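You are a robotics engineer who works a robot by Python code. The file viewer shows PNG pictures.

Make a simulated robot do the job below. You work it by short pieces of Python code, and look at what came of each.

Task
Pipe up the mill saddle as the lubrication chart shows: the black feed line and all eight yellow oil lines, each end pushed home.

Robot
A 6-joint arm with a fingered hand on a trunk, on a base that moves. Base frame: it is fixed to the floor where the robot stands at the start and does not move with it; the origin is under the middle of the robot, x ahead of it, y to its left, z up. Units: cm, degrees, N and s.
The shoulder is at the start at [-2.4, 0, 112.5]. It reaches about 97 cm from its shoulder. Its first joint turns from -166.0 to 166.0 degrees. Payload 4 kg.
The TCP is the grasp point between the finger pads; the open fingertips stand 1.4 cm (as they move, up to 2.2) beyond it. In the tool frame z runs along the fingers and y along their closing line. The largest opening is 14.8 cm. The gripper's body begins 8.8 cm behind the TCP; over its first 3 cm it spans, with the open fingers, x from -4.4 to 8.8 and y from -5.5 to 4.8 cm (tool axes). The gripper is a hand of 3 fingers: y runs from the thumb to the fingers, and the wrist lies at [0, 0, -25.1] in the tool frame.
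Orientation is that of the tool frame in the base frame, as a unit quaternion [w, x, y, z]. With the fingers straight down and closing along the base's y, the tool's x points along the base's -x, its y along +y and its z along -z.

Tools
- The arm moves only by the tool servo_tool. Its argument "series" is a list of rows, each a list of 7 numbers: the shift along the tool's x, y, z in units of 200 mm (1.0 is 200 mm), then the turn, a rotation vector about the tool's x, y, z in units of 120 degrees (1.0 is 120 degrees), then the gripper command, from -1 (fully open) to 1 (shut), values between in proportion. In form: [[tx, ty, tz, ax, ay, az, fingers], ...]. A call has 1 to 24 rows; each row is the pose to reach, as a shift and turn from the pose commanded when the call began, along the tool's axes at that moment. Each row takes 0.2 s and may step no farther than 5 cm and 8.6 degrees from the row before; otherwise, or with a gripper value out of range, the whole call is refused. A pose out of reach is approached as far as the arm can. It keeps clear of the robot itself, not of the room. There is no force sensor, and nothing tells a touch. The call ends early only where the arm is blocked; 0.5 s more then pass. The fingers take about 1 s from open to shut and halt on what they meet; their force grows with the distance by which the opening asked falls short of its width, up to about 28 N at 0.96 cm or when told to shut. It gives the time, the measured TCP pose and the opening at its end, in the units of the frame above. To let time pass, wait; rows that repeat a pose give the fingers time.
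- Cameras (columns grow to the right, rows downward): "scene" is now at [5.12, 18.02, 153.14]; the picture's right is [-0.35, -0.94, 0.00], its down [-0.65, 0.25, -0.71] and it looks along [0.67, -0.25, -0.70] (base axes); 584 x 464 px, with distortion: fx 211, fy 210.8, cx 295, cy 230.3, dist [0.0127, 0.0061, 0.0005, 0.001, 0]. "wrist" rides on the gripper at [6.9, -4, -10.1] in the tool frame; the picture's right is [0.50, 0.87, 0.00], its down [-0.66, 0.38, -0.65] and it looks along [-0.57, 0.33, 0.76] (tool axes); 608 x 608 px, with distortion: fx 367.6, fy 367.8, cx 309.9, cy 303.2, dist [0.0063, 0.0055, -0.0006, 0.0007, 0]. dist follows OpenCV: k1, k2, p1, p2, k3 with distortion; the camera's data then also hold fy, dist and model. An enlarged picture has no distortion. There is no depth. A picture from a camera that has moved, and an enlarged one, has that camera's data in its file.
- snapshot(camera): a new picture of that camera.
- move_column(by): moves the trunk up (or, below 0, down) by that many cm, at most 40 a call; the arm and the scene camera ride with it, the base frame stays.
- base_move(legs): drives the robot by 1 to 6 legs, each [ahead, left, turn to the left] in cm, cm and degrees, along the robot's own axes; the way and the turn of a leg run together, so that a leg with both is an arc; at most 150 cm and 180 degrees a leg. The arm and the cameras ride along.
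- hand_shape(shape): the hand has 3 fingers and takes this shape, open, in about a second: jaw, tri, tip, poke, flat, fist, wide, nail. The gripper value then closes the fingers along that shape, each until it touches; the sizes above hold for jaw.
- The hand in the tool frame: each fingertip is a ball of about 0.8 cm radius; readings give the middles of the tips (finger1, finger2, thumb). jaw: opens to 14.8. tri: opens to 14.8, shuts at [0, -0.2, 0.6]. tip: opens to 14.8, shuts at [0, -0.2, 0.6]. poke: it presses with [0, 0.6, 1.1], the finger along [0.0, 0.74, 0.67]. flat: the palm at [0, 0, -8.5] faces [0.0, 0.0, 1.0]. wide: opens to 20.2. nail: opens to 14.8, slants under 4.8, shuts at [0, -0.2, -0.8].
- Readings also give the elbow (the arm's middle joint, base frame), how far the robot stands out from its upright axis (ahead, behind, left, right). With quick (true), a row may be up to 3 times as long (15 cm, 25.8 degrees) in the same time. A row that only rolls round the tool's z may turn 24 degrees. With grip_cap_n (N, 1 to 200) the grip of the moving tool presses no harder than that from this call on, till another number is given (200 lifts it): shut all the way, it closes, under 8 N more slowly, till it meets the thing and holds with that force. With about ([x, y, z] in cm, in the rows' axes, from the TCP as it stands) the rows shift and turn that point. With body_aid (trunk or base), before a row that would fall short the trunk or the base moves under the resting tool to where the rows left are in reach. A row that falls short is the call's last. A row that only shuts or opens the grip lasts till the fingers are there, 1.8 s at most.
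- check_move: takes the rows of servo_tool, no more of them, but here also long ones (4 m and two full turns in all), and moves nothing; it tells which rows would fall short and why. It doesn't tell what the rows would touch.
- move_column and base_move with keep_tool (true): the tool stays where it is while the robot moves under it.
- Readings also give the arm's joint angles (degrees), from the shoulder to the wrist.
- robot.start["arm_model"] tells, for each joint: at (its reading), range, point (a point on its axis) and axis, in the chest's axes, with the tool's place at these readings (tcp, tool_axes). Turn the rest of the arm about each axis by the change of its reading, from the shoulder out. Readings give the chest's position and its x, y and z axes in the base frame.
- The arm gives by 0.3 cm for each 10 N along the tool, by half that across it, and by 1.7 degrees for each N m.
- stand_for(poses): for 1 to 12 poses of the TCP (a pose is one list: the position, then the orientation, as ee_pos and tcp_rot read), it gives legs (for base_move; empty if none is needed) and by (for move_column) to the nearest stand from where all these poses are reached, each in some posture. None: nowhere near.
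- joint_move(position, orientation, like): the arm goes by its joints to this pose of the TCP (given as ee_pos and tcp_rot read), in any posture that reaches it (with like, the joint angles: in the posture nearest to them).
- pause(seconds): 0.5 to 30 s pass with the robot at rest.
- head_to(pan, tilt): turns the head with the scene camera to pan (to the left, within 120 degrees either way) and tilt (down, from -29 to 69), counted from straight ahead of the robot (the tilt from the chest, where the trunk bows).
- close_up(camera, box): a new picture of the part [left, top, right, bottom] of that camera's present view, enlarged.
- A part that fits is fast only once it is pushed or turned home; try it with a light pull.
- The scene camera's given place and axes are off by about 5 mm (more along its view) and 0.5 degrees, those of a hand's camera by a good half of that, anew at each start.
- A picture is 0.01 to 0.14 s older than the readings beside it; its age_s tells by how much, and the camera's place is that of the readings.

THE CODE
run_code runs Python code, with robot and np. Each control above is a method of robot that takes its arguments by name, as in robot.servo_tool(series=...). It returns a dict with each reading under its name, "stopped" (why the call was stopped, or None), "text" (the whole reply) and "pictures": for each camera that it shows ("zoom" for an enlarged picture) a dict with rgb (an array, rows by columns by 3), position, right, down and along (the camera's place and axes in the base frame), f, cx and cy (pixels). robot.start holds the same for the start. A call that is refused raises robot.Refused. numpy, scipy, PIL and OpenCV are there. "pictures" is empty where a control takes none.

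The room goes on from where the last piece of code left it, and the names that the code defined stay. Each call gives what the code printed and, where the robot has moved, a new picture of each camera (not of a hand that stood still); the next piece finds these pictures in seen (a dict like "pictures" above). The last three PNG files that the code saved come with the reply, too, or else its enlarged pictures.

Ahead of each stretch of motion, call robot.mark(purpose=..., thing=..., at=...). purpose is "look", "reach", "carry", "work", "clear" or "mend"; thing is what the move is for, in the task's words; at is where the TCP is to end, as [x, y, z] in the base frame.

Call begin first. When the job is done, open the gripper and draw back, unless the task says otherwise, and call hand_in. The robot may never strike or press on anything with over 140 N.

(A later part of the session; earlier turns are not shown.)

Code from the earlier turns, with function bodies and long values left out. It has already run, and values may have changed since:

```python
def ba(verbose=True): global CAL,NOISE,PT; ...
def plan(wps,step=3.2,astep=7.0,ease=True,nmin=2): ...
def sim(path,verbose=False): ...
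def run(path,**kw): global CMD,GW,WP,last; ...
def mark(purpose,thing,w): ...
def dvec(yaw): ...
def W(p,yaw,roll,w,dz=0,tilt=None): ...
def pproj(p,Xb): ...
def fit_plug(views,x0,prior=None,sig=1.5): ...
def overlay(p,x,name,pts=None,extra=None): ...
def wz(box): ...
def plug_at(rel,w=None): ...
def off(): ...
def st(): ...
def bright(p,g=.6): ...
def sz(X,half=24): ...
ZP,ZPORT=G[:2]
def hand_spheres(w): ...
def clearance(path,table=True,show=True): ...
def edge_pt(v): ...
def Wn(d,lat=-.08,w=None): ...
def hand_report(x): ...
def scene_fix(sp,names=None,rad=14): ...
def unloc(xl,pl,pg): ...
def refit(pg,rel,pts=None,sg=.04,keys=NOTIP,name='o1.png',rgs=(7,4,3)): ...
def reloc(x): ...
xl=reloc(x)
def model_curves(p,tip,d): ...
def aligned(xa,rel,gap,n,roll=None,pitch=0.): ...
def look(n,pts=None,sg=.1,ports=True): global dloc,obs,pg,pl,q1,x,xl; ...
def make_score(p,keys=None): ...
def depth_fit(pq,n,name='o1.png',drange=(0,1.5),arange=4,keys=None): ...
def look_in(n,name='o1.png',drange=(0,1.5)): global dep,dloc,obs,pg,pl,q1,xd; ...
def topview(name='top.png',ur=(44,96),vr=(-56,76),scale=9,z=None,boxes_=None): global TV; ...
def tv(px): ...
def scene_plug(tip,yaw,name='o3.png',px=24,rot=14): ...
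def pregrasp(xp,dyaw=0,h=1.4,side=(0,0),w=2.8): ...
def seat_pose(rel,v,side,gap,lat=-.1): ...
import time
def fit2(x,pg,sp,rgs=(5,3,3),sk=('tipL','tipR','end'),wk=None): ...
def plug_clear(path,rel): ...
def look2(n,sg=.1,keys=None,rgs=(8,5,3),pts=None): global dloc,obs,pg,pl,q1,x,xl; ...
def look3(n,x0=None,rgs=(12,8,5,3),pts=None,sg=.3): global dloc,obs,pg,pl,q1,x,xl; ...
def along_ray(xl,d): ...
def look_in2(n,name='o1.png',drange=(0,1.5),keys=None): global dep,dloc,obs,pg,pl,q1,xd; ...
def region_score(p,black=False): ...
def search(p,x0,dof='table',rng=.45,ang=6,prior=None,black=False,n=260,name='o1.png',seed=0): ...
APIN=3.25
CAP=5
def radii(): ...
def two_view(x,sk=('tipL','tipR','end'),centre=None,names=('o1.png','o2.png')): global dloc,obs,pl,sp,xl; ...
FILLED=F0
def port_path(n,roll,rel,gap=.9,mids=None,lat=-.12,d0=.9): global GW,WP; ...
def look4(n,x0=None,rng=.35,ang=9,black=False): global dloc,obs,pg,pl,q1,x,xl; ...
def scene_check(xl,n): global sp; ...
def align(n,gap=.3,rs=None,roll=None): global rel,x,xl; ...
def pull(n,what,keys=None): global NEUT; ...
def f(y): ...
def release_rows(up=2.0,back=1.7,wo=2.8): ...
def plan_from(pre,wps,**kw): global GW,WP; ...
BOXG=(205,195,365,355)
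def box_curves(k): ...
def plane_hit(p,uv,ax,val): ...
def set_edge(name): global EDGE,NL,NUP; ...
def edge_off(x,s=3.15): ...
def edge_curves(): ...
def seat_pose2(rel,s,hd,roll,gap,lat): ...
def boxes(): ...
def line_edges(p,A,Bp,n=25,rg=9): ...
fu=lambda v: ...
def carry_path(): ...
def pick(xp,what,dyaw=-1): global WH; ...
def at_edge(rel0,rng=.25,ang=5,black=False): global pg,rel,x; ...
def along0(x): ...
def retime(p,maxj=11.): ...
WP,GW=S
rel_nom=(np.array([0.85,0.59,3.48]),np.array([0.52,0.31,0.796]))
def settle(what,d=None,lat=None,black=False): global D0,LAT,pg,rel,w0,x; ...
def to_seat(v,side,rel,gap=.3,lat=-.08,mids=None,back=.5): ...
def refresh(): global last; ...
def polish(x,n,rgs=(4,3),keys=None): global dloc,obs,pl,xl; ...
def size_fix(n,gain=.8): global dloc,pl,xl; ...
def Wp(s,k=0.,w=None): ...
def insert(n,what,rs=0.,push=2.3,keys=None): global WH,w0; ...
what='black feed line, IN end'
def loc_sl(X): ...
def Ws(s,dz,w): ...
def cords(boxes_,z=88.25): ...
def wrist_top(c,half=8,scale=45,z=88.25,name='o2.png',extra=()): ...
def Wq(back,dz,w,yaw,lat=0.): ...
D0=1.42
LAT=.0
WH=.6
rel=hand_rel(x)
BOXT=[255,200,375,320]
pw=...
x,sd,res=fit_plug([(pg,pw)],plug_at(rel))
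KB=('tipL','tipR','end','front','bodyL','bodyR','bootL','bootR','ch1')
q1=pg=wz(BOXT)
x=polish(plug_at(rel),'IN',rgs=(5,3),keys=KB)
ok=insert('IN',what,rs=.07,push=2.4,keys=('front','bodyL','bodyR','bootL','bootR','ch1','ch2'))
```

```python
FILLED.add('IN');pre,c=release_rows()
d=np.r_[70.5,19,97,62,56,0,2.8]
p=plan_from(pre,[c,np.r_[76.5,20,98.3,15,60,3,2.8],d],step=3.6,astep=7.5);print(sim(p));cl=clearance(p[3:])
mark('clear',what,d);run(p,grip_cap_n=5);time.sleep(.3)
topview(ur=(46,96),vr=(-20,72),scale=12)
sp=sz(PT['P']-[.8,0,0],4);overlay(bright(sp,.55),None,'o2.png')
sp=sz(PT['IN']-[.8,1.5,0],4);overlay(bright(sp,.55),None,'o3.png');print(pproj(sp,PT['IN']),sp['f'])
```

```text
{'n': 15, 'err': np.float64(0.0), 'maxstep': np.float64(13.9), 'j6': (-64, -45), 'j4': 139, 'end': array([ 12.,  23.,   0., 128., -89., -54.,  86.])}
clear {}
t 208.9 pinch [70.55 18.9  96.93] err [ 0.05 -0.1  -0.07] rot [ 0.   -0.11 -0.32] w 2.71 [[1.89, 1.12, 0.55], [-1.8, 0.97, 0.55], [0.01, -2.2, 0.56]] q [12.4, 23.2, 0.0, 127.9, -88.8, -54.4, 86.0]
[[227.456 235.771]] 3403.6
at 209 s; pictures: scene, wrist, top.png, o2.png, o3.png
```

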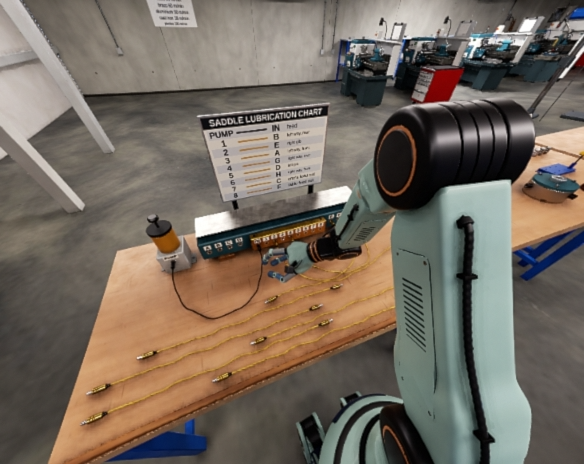

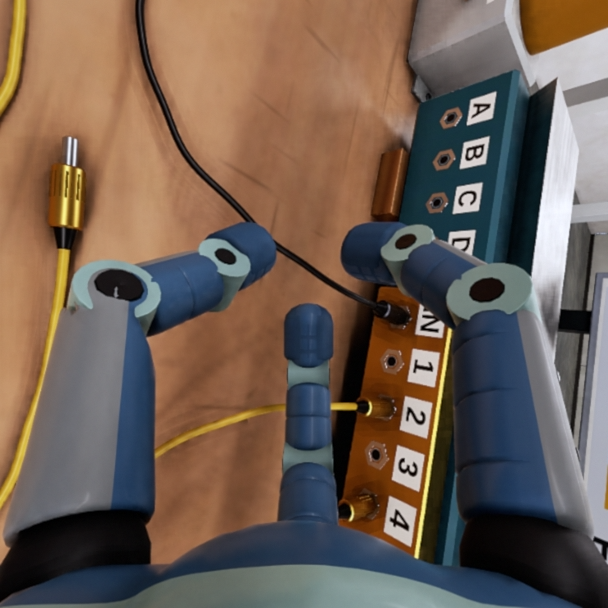

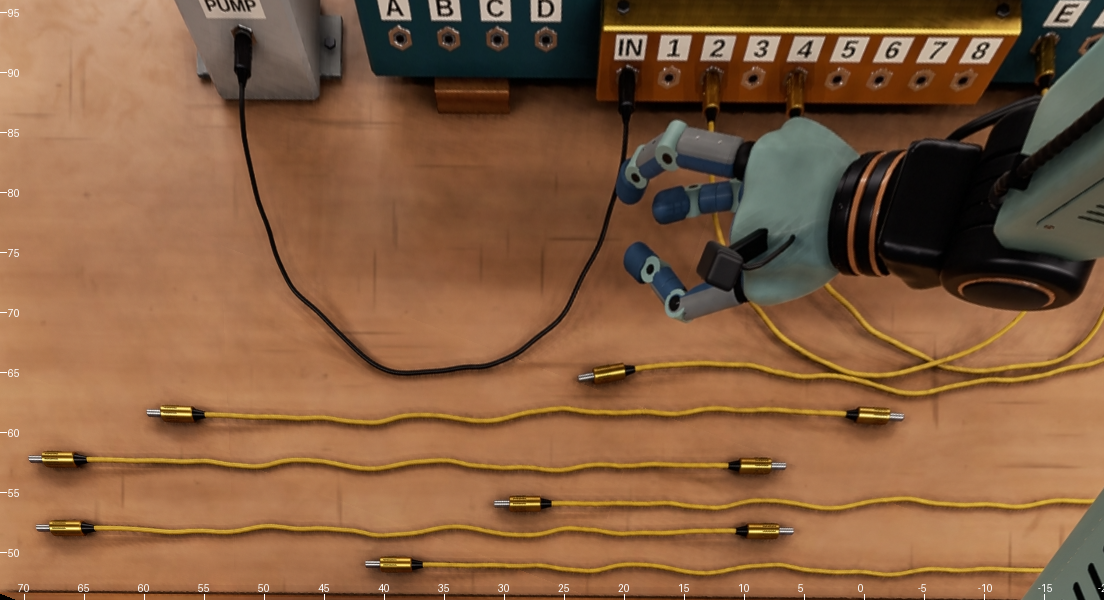

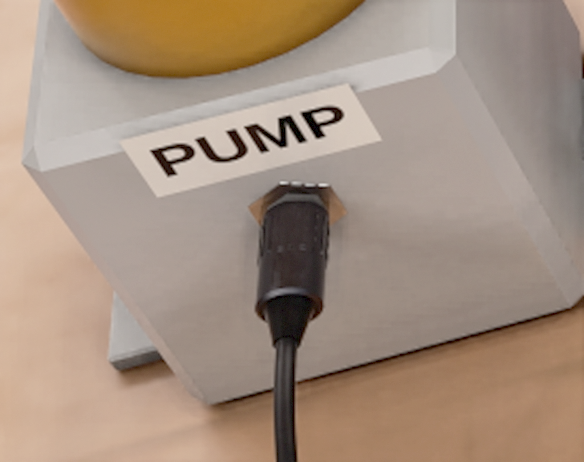

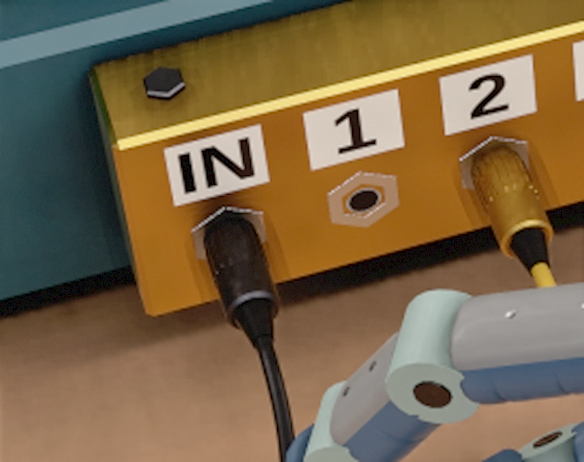

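```python
def scene_depth(n,name=None,shift=None):
    sp=sz(PT[n]-[1.2,0,0],5)
    if shift is None:
        big=sz(PT[n]-[1.2,0,0],20);b2=scene_fix(big);k=sp['f']/big['f'];shift=((b2['cx']-big['cx'])*k,(b2['cy']-big['cy'])*k)
    sp=dict(sp);sp['cx']+=shift[0];sp['cy']+=shift[1]
    return depth_fit(sp,n,name,(.6,1.6),keys=('rear','cord','bootL','bootR','bodyL','bodyR','front','ch1'))[1]
scene_depth('P','o1.png',(2,.5));scene_depth('IN','o2.png');scene_depth('2','o3.png');scene_depth('4')
```

```text
P depth 1.08 yaw,pitch [-0.7 -1.8] off [-0. -0.] score 0.73
scene fix [[1.6, -0.2], [1.3, -0.3]]
IN depth 1.55 yaw,pitch [-0.   2.8] off [-0. -0.] score 0.67
scene fix [[1.4, -0.3], [1.5, -0.1], [1.6, -0.2]]
2 depth 1.55 yaw,pitch [1.4 6. ] off [-0.01  0.  ] score 0.83
scene fix [[1.2, -0.1], [1.3, -0.1], [1.4, -0.1], [1.6, -0.1]]
4 depth 1.56 yaw,pitch [2.2 6.1] off [-0.02  0.  ] score 0.62
at 209 s; pictures: o1.png, o2.png, o3.png
```

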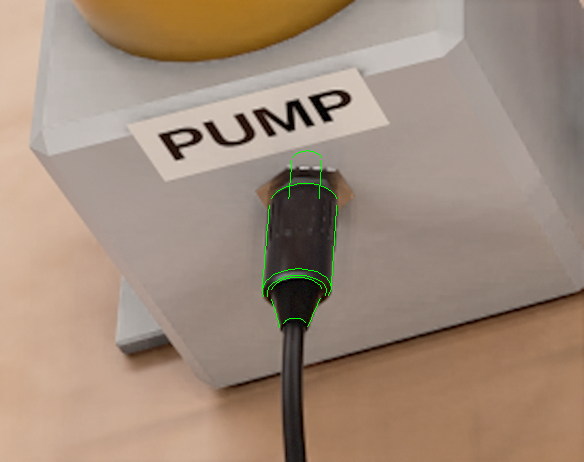

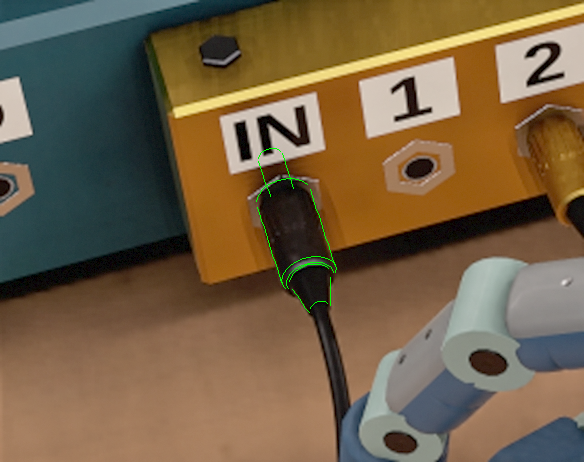

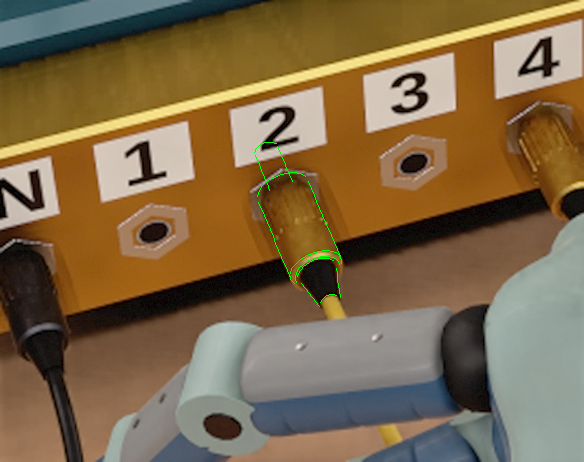

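```python
def scene_find(tip,yaw,name='o2.png',rng=.5,ang=7):
    x=np.r_[tip[0],tip[1],ZP,yaw,0.];return search(sz(x[:3]-2.4*dvec(yaw),10),x,rng=rng,ang=ang,name=name,n=350)
what='yellow oil line 6-H, left end'
xs=scene_find((64.5,23.7),100)
wg=pregrasp(xs,dyaw=-1,h=1.4,w=2.7);m=(np.r_[WP,GW]+wg)/2;m[:2]=wg[:2]*.75+WP[:2]*.25;m[3]+=5
p=plan([m,wg],step=3.2,astep=7.5);print(sim(p));cl=clearance(p)
mark('reach',what,wg);run(p);time.sleep(.3)
pg=wz(BOXG);xp=search(pg,xs,rng=.3,ang=4);print((xp-xs).round(2),off().round(2))
pz=wz((430,20,600,190));overlay(bright(pz,.7),None,'o3.png')
```

```text
plug [ 64.22  23.84  88.63 100.69  -0.  ] score 1.16 1.14 res 0.49
{'n': 7, 'err': np.float64(0.0), 'maxstep': np.float64(6.2), 'j6': (-65, -55), 'j4': 127, 'end': array([  10.,   37.,    0.,  113., -121.,  -65.,   83.])}
clear {'table': (1.05, 'f2', 6)}
t 210.8 pinch [64.98 20.73 89.99] err [ 0.16  0.08 -0.04] rot [ 0.21  0.07 -0.02] w 2.65 [[1.89, 1.12, 0.55], [-1.8, 0.97, 0.55], [0.0, -2.07, 0.6]] q [9.9, 37.7, 0.0, 112.4, -121.1, -65.2, 83.0]
plug [ 64.14  23.76  88.63 100.04   0.  ] score 1.08 1.07 res 0.66
[-0.08 -0.08  0.   -0.65  0.  ] [ 0.13  0.13 -0.05]
at 211 s; pictures: scene, wrist, o2.png, o1.png, o3.png
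```

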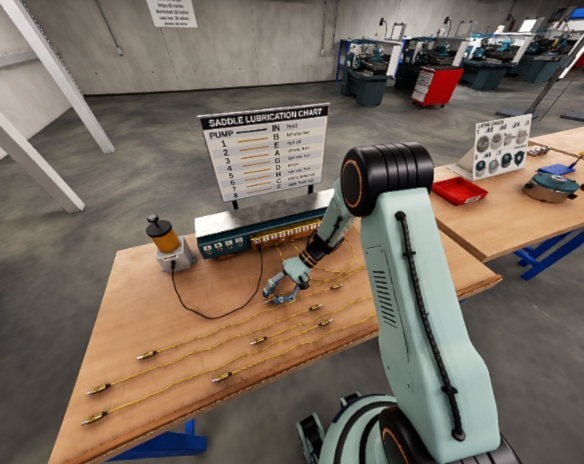

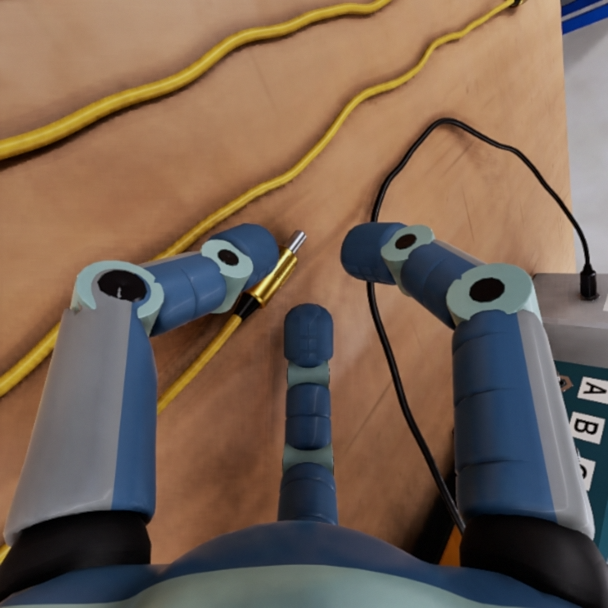

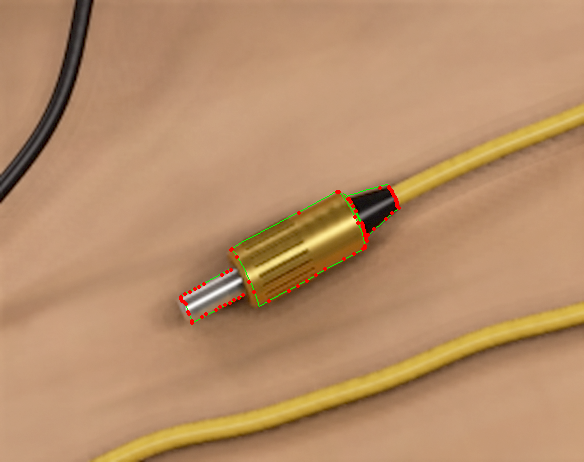

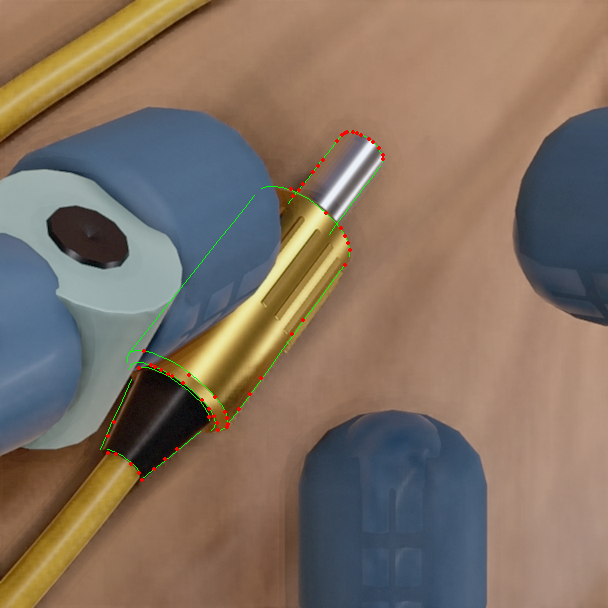

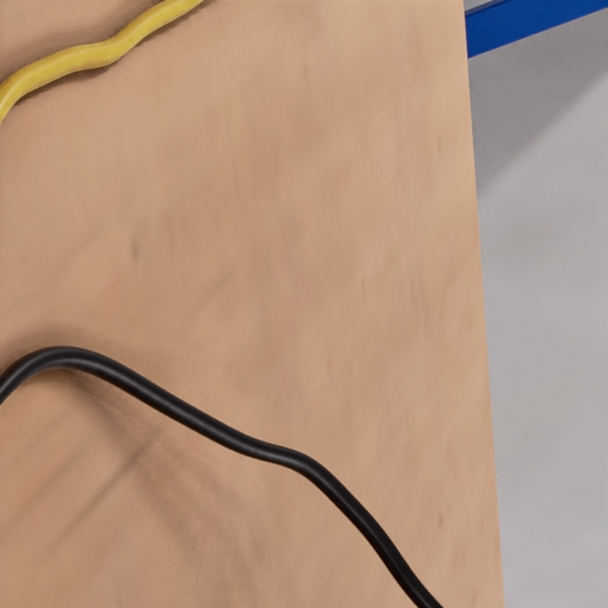

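```python
pz=wz((566,262,608,304));overlay(bright(pz,.6),None,'o3.png')
```

```text
at 211 s; pictures: o3.png
```

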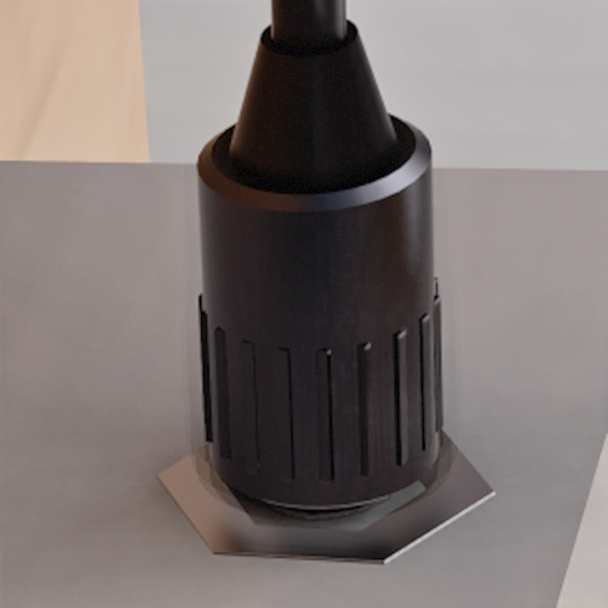

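```python
def pick(xp,what,dyaw=-1):
    """down from the hover and pinch"""
    global WH
    WH=1.0;o=off()*.5;gp=xp[:3]-APIN*dvec(xp[3])+[0,0,-.15]-o;yaw=xp[3]+dyaw;h=WP[2]-gp[2]
    mark('reach',what,W(gp,yaw,0,WH))
    path=([W(gp,yaw,0,GW,.72*h)] if h>2 else [])+[W(gp,yaw,0,GW,min(.6*h,.95)),W(gp,yaw,0,2.35,.25),W(gp,yaw,0,2.0,.05),W(gp,yaw,0,WH,0),W(gp,yaw,0,WH,0)]
    run(path,grip_cap_n=CAP);print('radii',radii());return min(radii()[1:])>1.22 and radii()[1:].sum()>2.6
if pick(xp,what):
    ws,p,ok=to_seat(2.,1,rel_nom,mids=[np.r_[72.5,13,96,95,55,-17,1]])
    if ok: mark('carry',what,ws);run(p);time.sleep(.5);print(radii());at_edge(rel_nom)
```

```text
t 212.4 pinch [64.56 20.5  88.56] err [-0.08  0.01  0.06] rot [0.27 0.3  0.1 ] w 2.0 [[0.84, 0.47, 0.21], [-1.22, 0.88, 0.38], [0.09, -1.25, 0.21]] q [10.4, 39.5, 0.0, 112.8, -120.2, -64.2, 81.0]
radii [0.96 1.5  1.25]
{'n': 15, 'err': np.float64(0.0), 'maxstep': np.float64(3.6), 'j6': (-75, -64), 'j4': 116, 'end': array([  29.,   43.,    0.,   89., -107.,  -73.,   56.])}
clear {'manifold': (0.89, 'f2', 12)}
plug clear (np.float64(0.31), 'manifold', 14)
t 215.9 pinch [83.74  1.64 98.58] err [ 0.11 -0.02  0.18] rot [ 0.01  0.13 -0.24] w 1.06 [[1.08, 0.61, 0.54], [-1.06, 0.59, 0.63], [0.02, -1.28, 0.58]] q [28.5, 42.5, 0.0, 89.0, -107.6, -73.3, 56.4]
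[1.24 1.21 1.28]
plug [83.96  4.77 98.23 89.24 -1.5 ] score 0.31 0.28 res 0.52
loc [-0.108 -0.06   0.041  0.002 -0.022  0.028] sd [0.021 0.017 0.029] chi [ 0.1 -0.4 -0.1 -0.3 -0.1  0.6 -0.4  0.   0.3 -0. ]
scene fix [[0.9, -0.3], [1.0, -0.3]]
ray shift -0.07 plug [83.86  4.72 98.14 89.5  -1.45] res 0.47
f1 [ 1.84 -0.1   1.93] | f2 [ 2.88 -1.14  0.38] | th [2.9  1.02 0.41] rel tilt 53.7 rel yaw 0.7
edge gap,lat (0.29, -0.1) (0.26, -0.13) (array([0.734, 0.26 , 3.171]), array([0.519, 0.286, 0.806]))
at 216 s; pictures: scene, wrist, o1.png, o2.png
```

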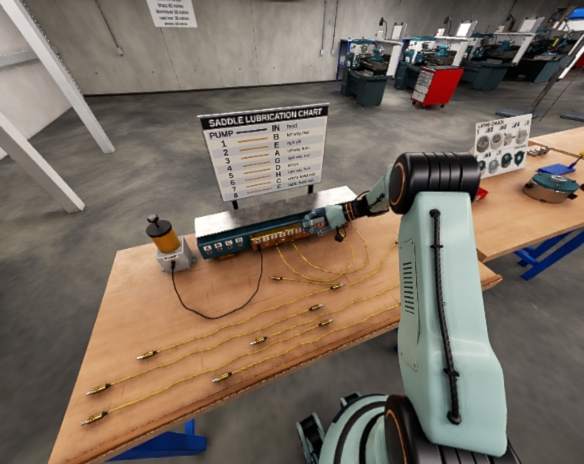

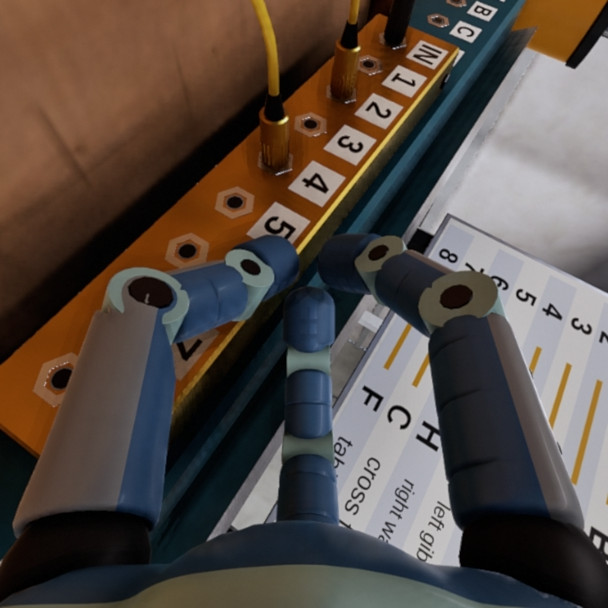

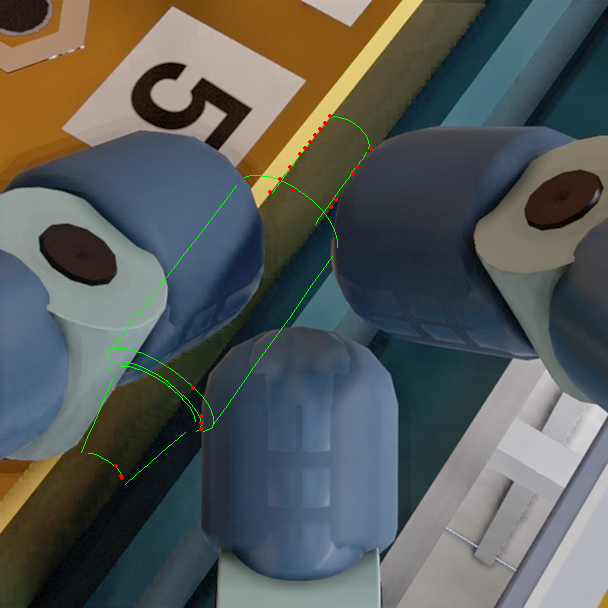

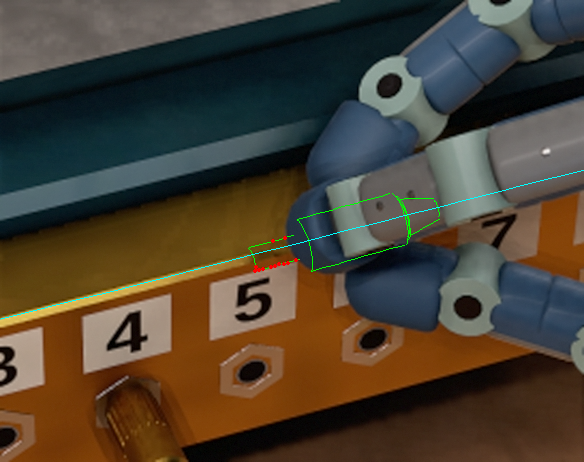

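```python
topview(ur=(50,92),vr=(-40,40),scale=14)
pz=wz((245,105,305,185)) ;overlay(bright(pz,.6),None,'o3.png')
```

```text
at 216 s; pictures: top.png, o3.png
```

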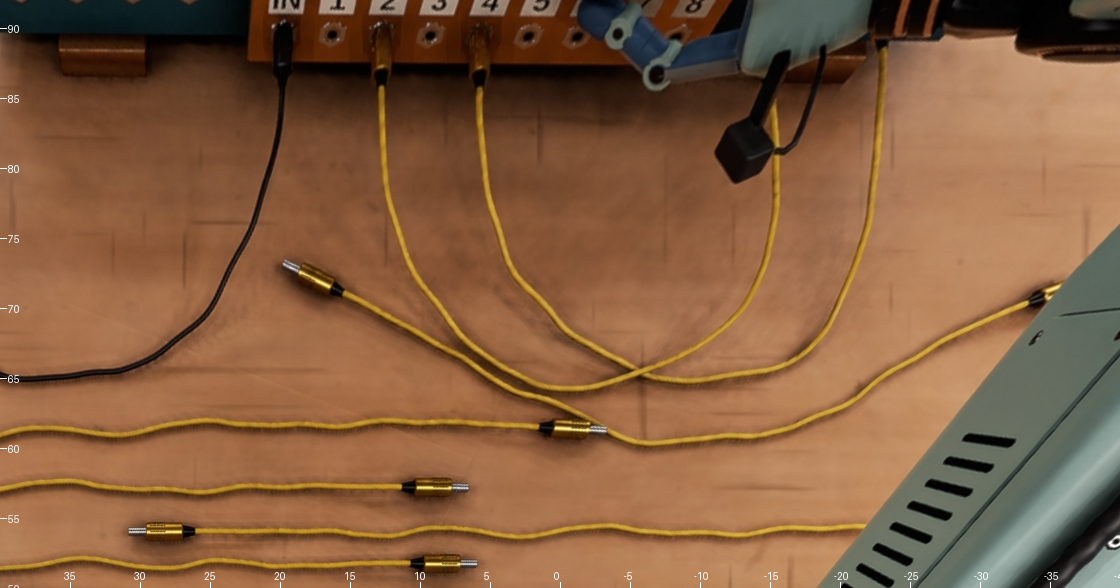

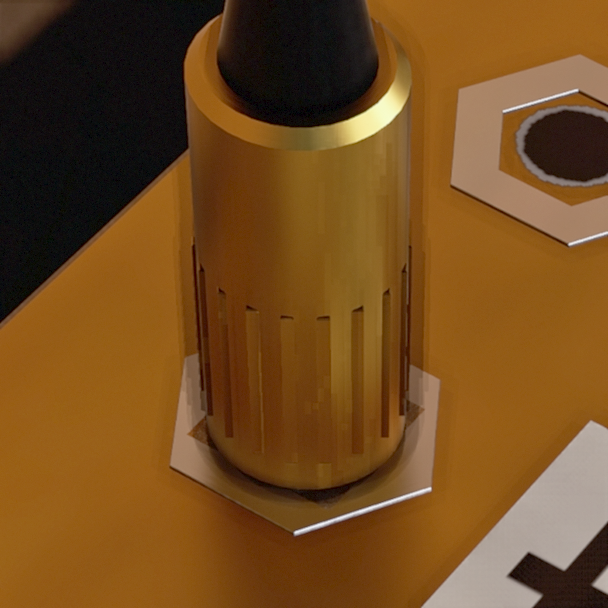

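```python
xs=scene_find((73.3,19.6),59)
wg=pregrasp(xs,dyaw=-1,h=1.4,w=2.7)
p=plan([np.r_[80.5,4,99.3,86,55,-33,1.8],np.r_[73.5,13.5,95.5,67,54,-8,2.7],wg],step=3.2,astep=7.5);print(sim(p));cl=clearance(p)
mark('mend',what+': pick it up again',wg);run(p);time.sleep(.3)
pg=wz(BOXG);xp=search(pg,xs,rng=.3,ang=4);print((xp-xs).round(2),off().round(2))
```

```text
plug [72.94 19.83 88.63 64.31  0.  ] score 1.24 1.23 res 0.49
{'n': 10, 'err': np.float64(0.0), 'maxstep': np.float64(6.3), 'j6': (-73, -54), 'j4': 123, 'end': array([ 14.,  34.,   0., 123., -88., -54.,  79.])}
clear {'manifold': (1.28, 'f2', 0), 'table': (1.05, 'f2', 9)}
t 218.1 pinch [71.5  16.68 89.94] err [-0.03 -0.22 -0.09] rot [ 0.11 -0.17 -0.27] w 2.8 [[1.93, 1.16, 0.57], [-1.85, 1.05, 0.64], [0.02, -2.14, 0.65]] q [14.3, 34.1, 0.0, 123.3, -88.3, -54.1, 79.0]
plug [72.88 19.73 88.63 63.55  0.  ] score 1.02 0.98 res 0.71
[-0.06 -0.1   0.   -0.76  0.  ] [-0.04 -0.16 -0.02]
at 218 s; pictures: scene, wrist, o2.png, o1.png
```

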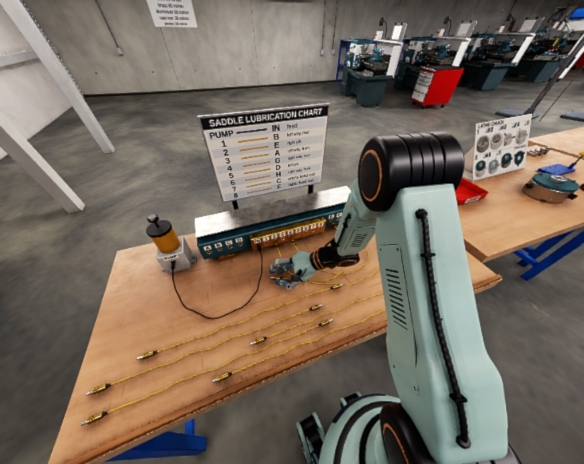

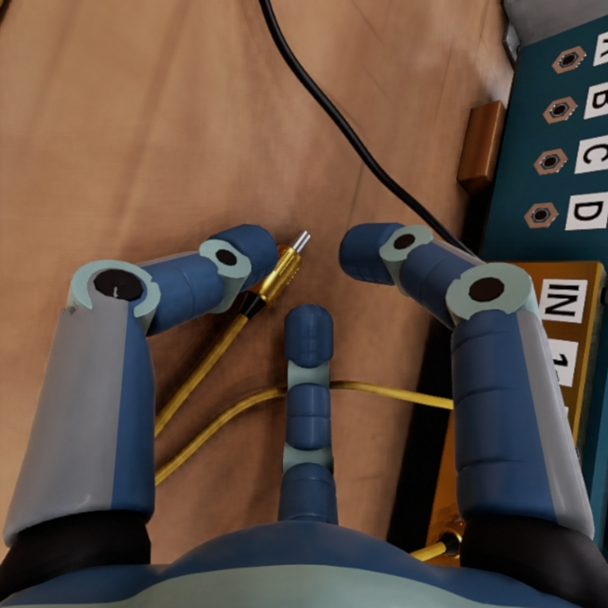

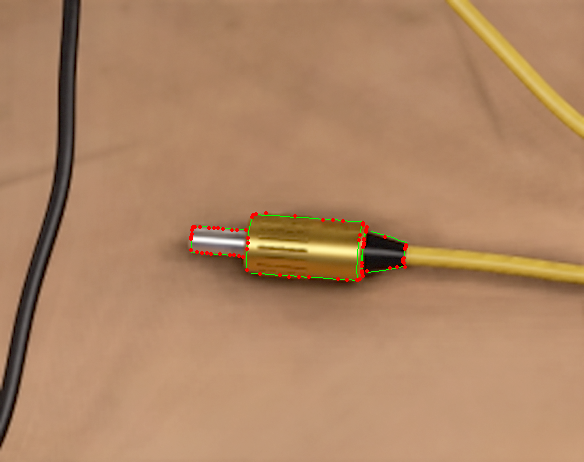

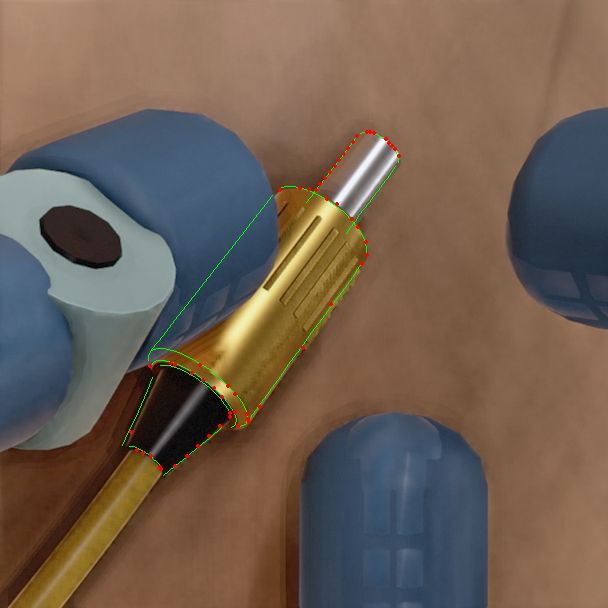

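```python
if pick(xp,what):
    ws,p,ok=to_seat(17.3,1,rel_nom,back=-.3)
    if ok: mark('carry',what,ws);run(p);time.sleep(.3);print(radii());at_edge(rel_nom)
```

```text
t 219.9 pinch [71.27 16.89 88.55] err [-0.18 -0.01  0.06] rot [ 0.32 -0.05  0.31] w 1.86 [[0.93, 0.49, 0.26], [-1.08, 0.91, 0.42], [0.02, -1.32, 0.41]] q [14.1, 36.3, 0.0, 123.2, -86.3, -54.1, 76.6]
radii [1.05 1.41 1.32]
{'n': 10, 'err': np.float64(0.0), 'maxstep': np.float64(4.8), 'j6': (-62, -54), 'j4': 123, 'end': array([ 13.,  36.,   0., 102., -95., -62.,  51.])}
clear {'manifold': (0.89, 'f2', 7)}
plug clear (np.float64(0.31), 'manifold', 9)
t 222.4 pinch [83.8  16.89 98.51] err [ 0.03 -0.07  0.11] rot [ 0.1  -0.1  -0.11] w 1.68 [[0.88, 0.55, 0.34], [-1.23, 0.71, 0.41], [-0.05, -1.36, 0.47]] q [13.3, 36.1, 0.0, 102.1, -94.7, -61.6, 51.4]
[1.04 1.42 1.36]
plug [84.36 20.48 98.39 85.72  0.04] score 0.77 0.77 res 0.71
loc [-0.038 -0.021  0.001  0.018 -0.01   0.001] sd [0.027 0.021 0.035] chi [ 0.2 -0.2 -0.4  0.2 -0.2  0.2 -0.1  0.2  0.3 -0.4]
scene fix [[1.8, -0.2]]
ray shift -0.22 plug [84.19 20.36 98.39 85.19 -0.11] res 0.57
f1 [2.59 0.05 1.83] | f2 [ 3.44 -1.2   0.34] | th [3.54 1.19 0.3 ] rel tilt 55.7 rel yaw -3.5
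edge gap,lat (0.45, -0.02) (0.36, 0.07) (array([0.719, 0.702, 3.5  ]), array([0.457, 0.335, 0.824]))
at 222 s; pictures: scene, wrist, o1.png, o2.png
```

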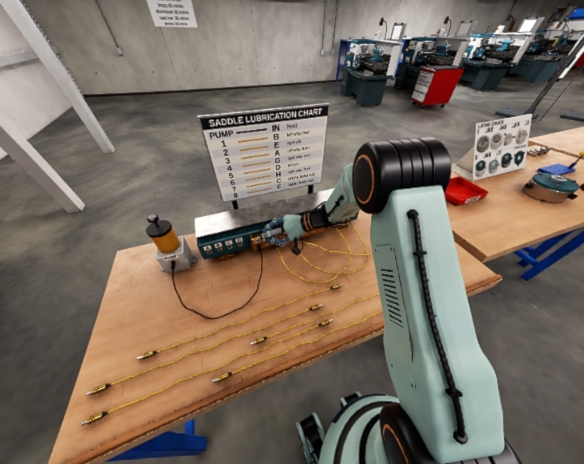

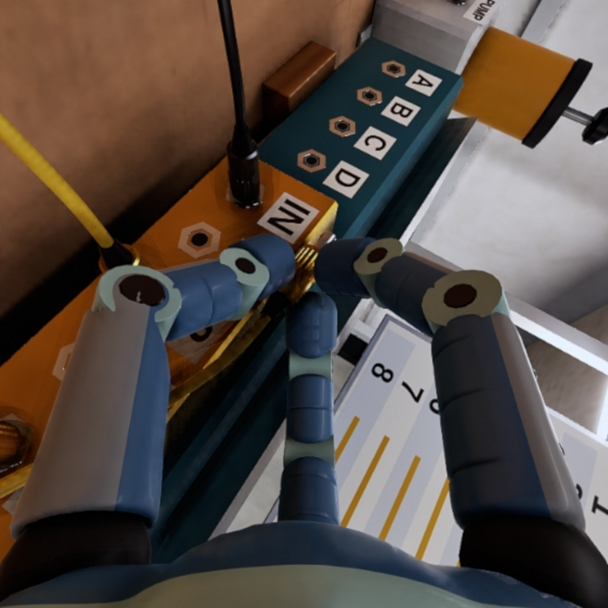

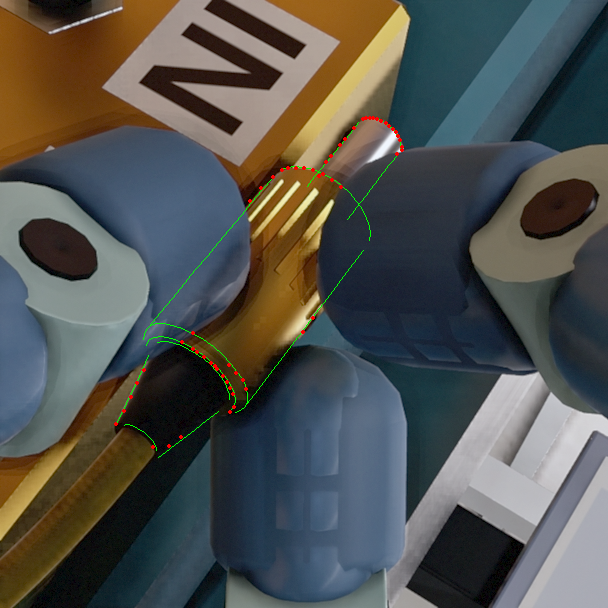

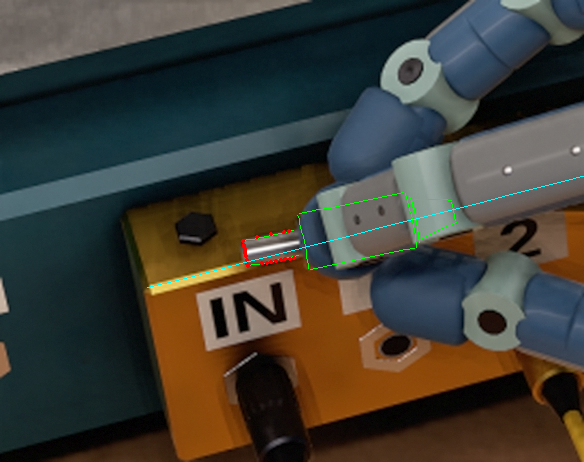

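```python
settle(what,lat=-.1)
```

```text
gap 0.45 sag 0.32 press 1.32 lat -0.1
t 223.3 pinch [84.06 16.95 97.94] err [-0.1  -0.01  0.14] rot [ 0.1  -0.1  -0.11] w 1.65 [[0.88, 0.55, 0.34], [-1.07, 0.82, 0.39], [-0.05, -1.36, 0.47]] q [13.3, 37.0, 0.0, 101.4, -94.5, -61.5, 51.2]
t 224.4 pinch [84.59 16.79 97.44] err [ 0.03 -0.17  0.11] rot [ 0.26 -0.11 -0.14] w 1.64 [[1.3, 0.77, 0.47], [-1.18, 0.79, 0.48], [0.03, -1.58, 0.62]] q [13.1, 38.1, 0.0, 100.2, -94.4, -61.5, 51.2]
radii [1.51 1.42 1.58]
plug [84.21 20.63 97.6  88.24 -4.97] score 0.89 0.89 res 0.76
loc [-0.058 -0.036  0.09  -0.014 -0.065 -0.042] sd [0.025 0.019 0.036] chi [ 0.4 -0.2 -0.3  0.  -0.   0.2 -0.2  0.1 -0.1 -0.1]
scene fix []
ray shift -0.3 plug [84.07 20.49 97.52 87.17 -5.97] res 0.7
f1 [ 2.43 -0.28  1.16] | f2 [ 3.57 -1.5  -0.67] | th [ 3.43  1.16 -0.86] rel tilt 58.8 rel yaw 2.0
(0.05, -0.39) (-0.14, -0.46) (array([1.683, 0.547, 3.131]), array([0.466, 0.229, 0.855]))
at 225 s; pictures: scene, wrist, o1.png, o2.png
```

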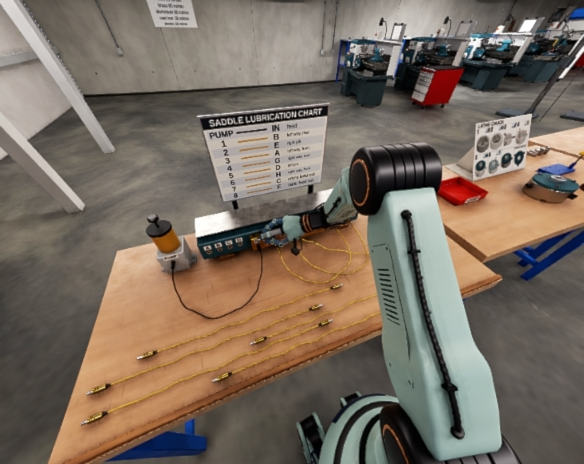

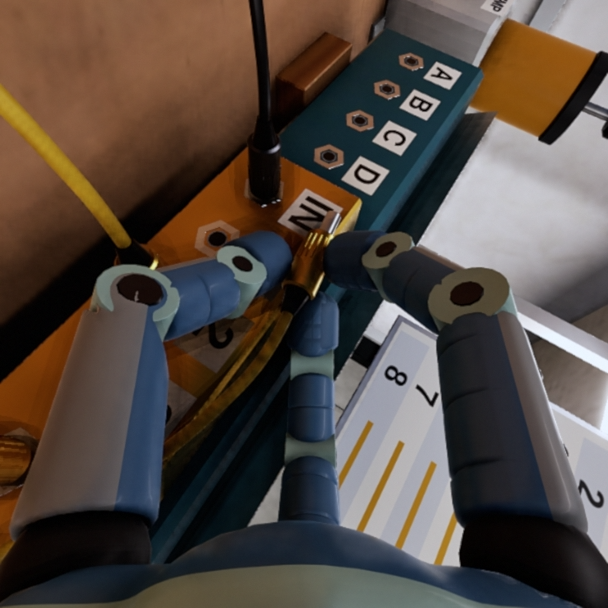

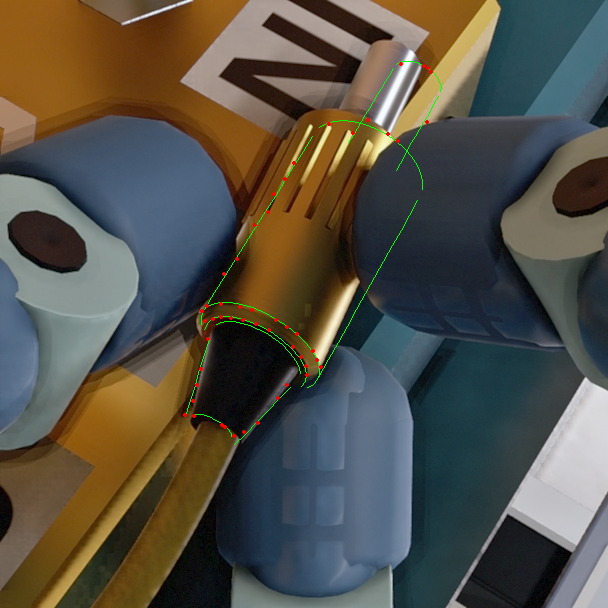

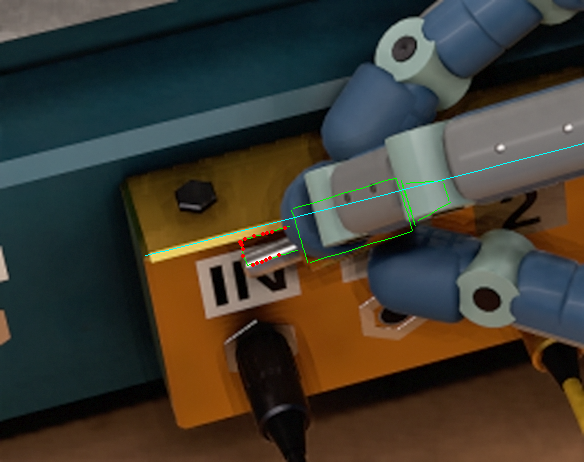

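```python
d_=np.array([.32,.06,.945]);relm=(np.array([1.1,.1,3.5]),d_/np.linalg.norm(d_))
wt,p=port_path('6',-10,relm,gap=1.1,mids=[np.r_[79.5,7,98.8,40,64,-22,.6],np.r_[78.3,1.3,96,8,69,-12,.6]],lat=LAT,d0=D0);p=retime(p,13);p[:,6]=.6;print(wt.round(1),sim(p));c=clearance(p[3:]);plug_clear(p[4:],relm)
if all(v[0]>.2 for v in c.values()):
    WH=.6;rel=relm;mark('carry',what+', to port 6',wt);run(p,grip_cap_n=8);time.sleep(.5);print(radii());look4('6',rng=.4,ang=11)
```

```text
[ 79.9   0.9  92.9  -6.8  73.1 -10.    0.6] {'n': 19, 'err': np.float64(0.0), 'maxstep': np.float64(9.9), 'j6': (-75, -56), 'j4': 137, 'end': array([  6.,  39.,   0., 135.,   3., -74.,  50.])}
clear {'manifold': (0.4, 'f2', 0)}
plug clear (np.float64(0.86), 'manifold', 14)
t 229.1 pinch [79.83  0.96 93.02] err [-0.05  0.02  0.09] rot [-0.02 -0.03 -0.19] w 1.5 [[1.0, 0.7, 0.49], [-1.0, 0.55, 0.39], [0.01, -1.43, 0.53]] q [5.9, 38.5, 0.0, 134.6, 3.9, -74.1, 50.3]
[1.22 1.14 1.43]
plug [83.33  1.47 94.    3.87  1.78] score 1.04 1.03 res 0.5
f1 [ 2.9  -0.33  1.08] | f2 [ 3.78 -1.06 -0.58] | th [ 3.29  1.11 -0.73] rel tilt 69.4 rel yaw 10.4
loc [-0.172 -0.029  0.074  0.075 -0.028 -0.077] sd [0.02  0.028 0.035] chi [-0.5  0.3 -0.   0.1  0.2 -0.6]
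['5', '6', 'F'] tip to hole [ 1.03 -0.36 -0.02] yaw,pitch [4.  1.7] rel [ 1.34 -0.09  3.46]
scene fix [[1.0, 0.1], [1.2, 0.1], [1.3, 0.0], [1.4, 0.0]]
at 229 s; pictures: scene, wrist, o1.png, o2.png
```

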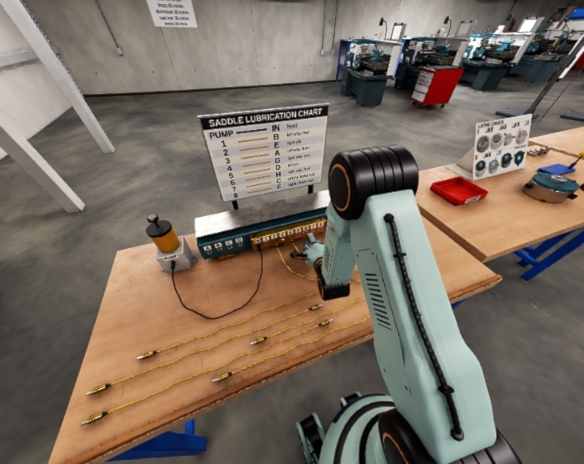

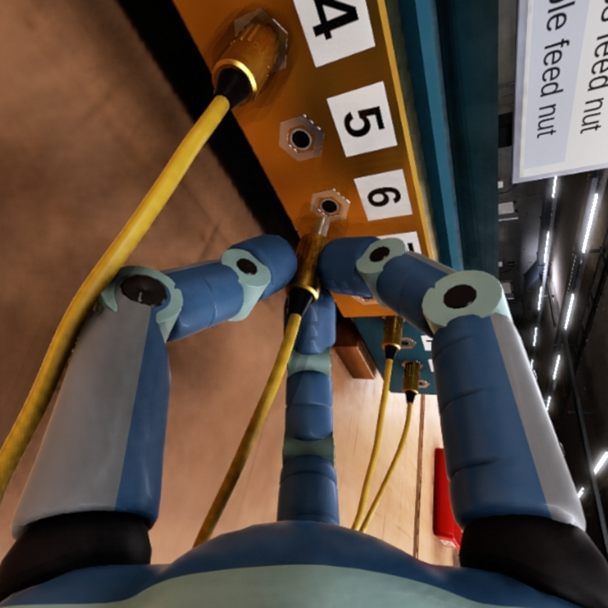

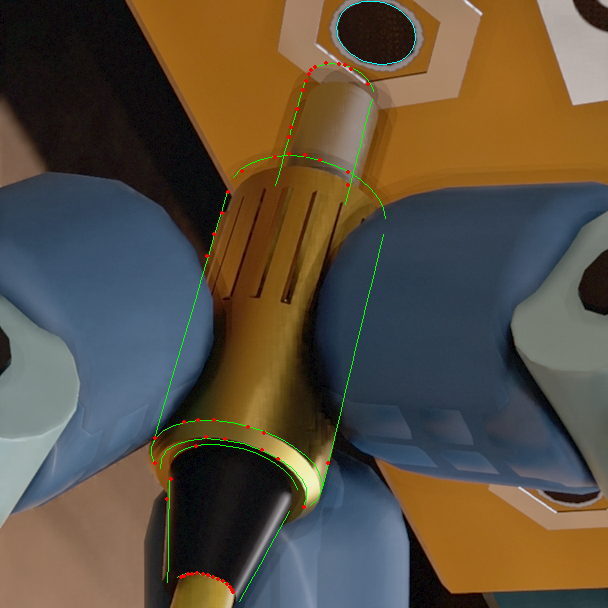

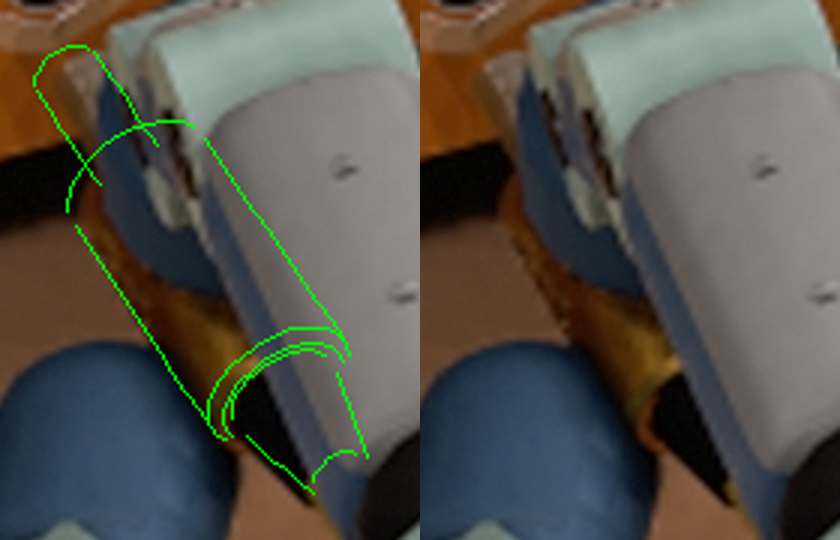

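```python
pw={'end':[(315,87),(340,80),(366,89)],'tipR':[(304,100),(288,160)],'tipL':[(376,112),(360,175)],'front':[(240,183),(270,167),(305,166),(340,177),(372,196)],'bodyR':[(222,212),(207,258)],'bodyL':[(336,435),(324,480)],'ch1':[(180,424),(215,420),(265,433),(305,465)],'rear':[(180,455),(220,446),(265,461),(288,486)],'bootR':[(170,480),(166,570)],'bootL':[(288,515),(245,590)],'cord':[(182,576),(205,574),(230,588)]}
x,sd,res=fit_plug([(pg,pw)],x);print(x.round(2),sd.round(2),np.abs(res).mean().round(2));x=polish(x,'6',rgs=(3,));scene_check(xl,'6')
```

```text
[83.29  1.34 93.98  1.55  1.29] [0.05 0.03 0.02 0.39 0.25] 0.96
[83.25  1.36 93.99  1.11  1.09] [0.04 0.03 0.02 0.25 0.17] 0.39
f1 [ 2.82 -0.35  1.05] | f2 [ 3.63 -1.12 -0.62] | th [ 3.23  1.06 -0.78] rel tilt 70.6 rel yaw 7.8
5 [ 0.   -0.07  0.18] 0.342 0.01 True | 6 [ 0.   -0.08  0.18] 0.344 0.009 True | F [ 0.   -0.19  0.16] 0.343 0.017 True | 
loc [-0.172 -0.029  0.074  0.075 -0.028 -0.077] sd [0.02  0.028 0.035] chi [-0.5  0.3 -0.   0.1  0.2 -0.6]
tip to hole [ 1.12 -0.25 -0.01] [1.2 1. ] [ 1.24 -0.01  3.4 ]
scene fix [[1.0, 0.1], [1.2, 0.1], [1.3, 0.0], [1.4, 0.0]]
at 229 s; pictures: o1.png, o2.png
```

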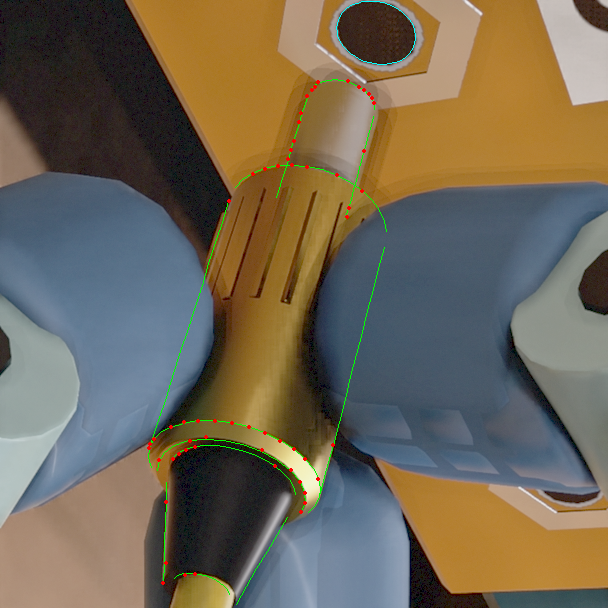

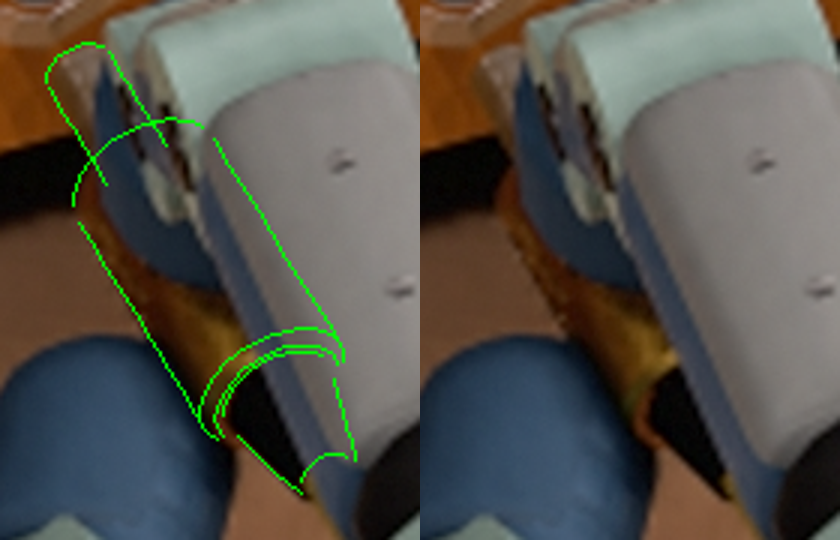

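```python
align('6',gap=.3,rs=.12)
q1=pg=wz(BOXT);x=polish(plug_at(rel),'6',rgs=(5,3));print('with ray shift',(PT['6']-along_ray(xl,.12)[:3]).round(2))
```

```text
[ 80.6    0.88  93.03  -8.35  72.03 -10.     0.6 ]
clear {}
t 229.9 pinch [80.61  0.86 93.06] err [ 0.01 -0.02  0.03] rot [ 0.08 -0.18  0.12] w 1.49 [[1.0, 0.7, 0.49], [-1.0, 0.55, 0.39], [0.01, -1.43, 0.53]] q [5.0, 37.9, 0.0, 133.2, 6.2, -71.1, 50.2]
[84.07  1.16 93.98  0.05  0.66] [0.03 0.02 0.02 0.24 0.18] 0.43
f1 [ 2.84 -0.34  1.08] | f2 [ 3.66 -1.1  -0.58] | th [ 3.26  1.09 -0.74] rel tilt 70.1 rel yaw 8.1
5 [ 0.   -0.08  0.12] 0.341 0.01 True | 6 [0.   0.07 0.19] 0.212 0.168 False | 8 [ 0.   -0.09  0.12] 0.344 0.008 True | F [ 0.   -0.1   0.13] 0.342 0.014 True | 
loc [-0.126 -0.037  0.008  0.014 -0.047 -0.011] sd [0.02  0.026 0.031] chi [-0.2  0.  -0.1 -0.2 -0.   0.1]
tip to hole [ 0.33 -0.08 -0.06] [0.1 0.6] [1.24 0.01 3.44]
with ray shift [ 0.25  0.01 -0.01]
at 230 s; pictures: scene, wrist, o1.png
```

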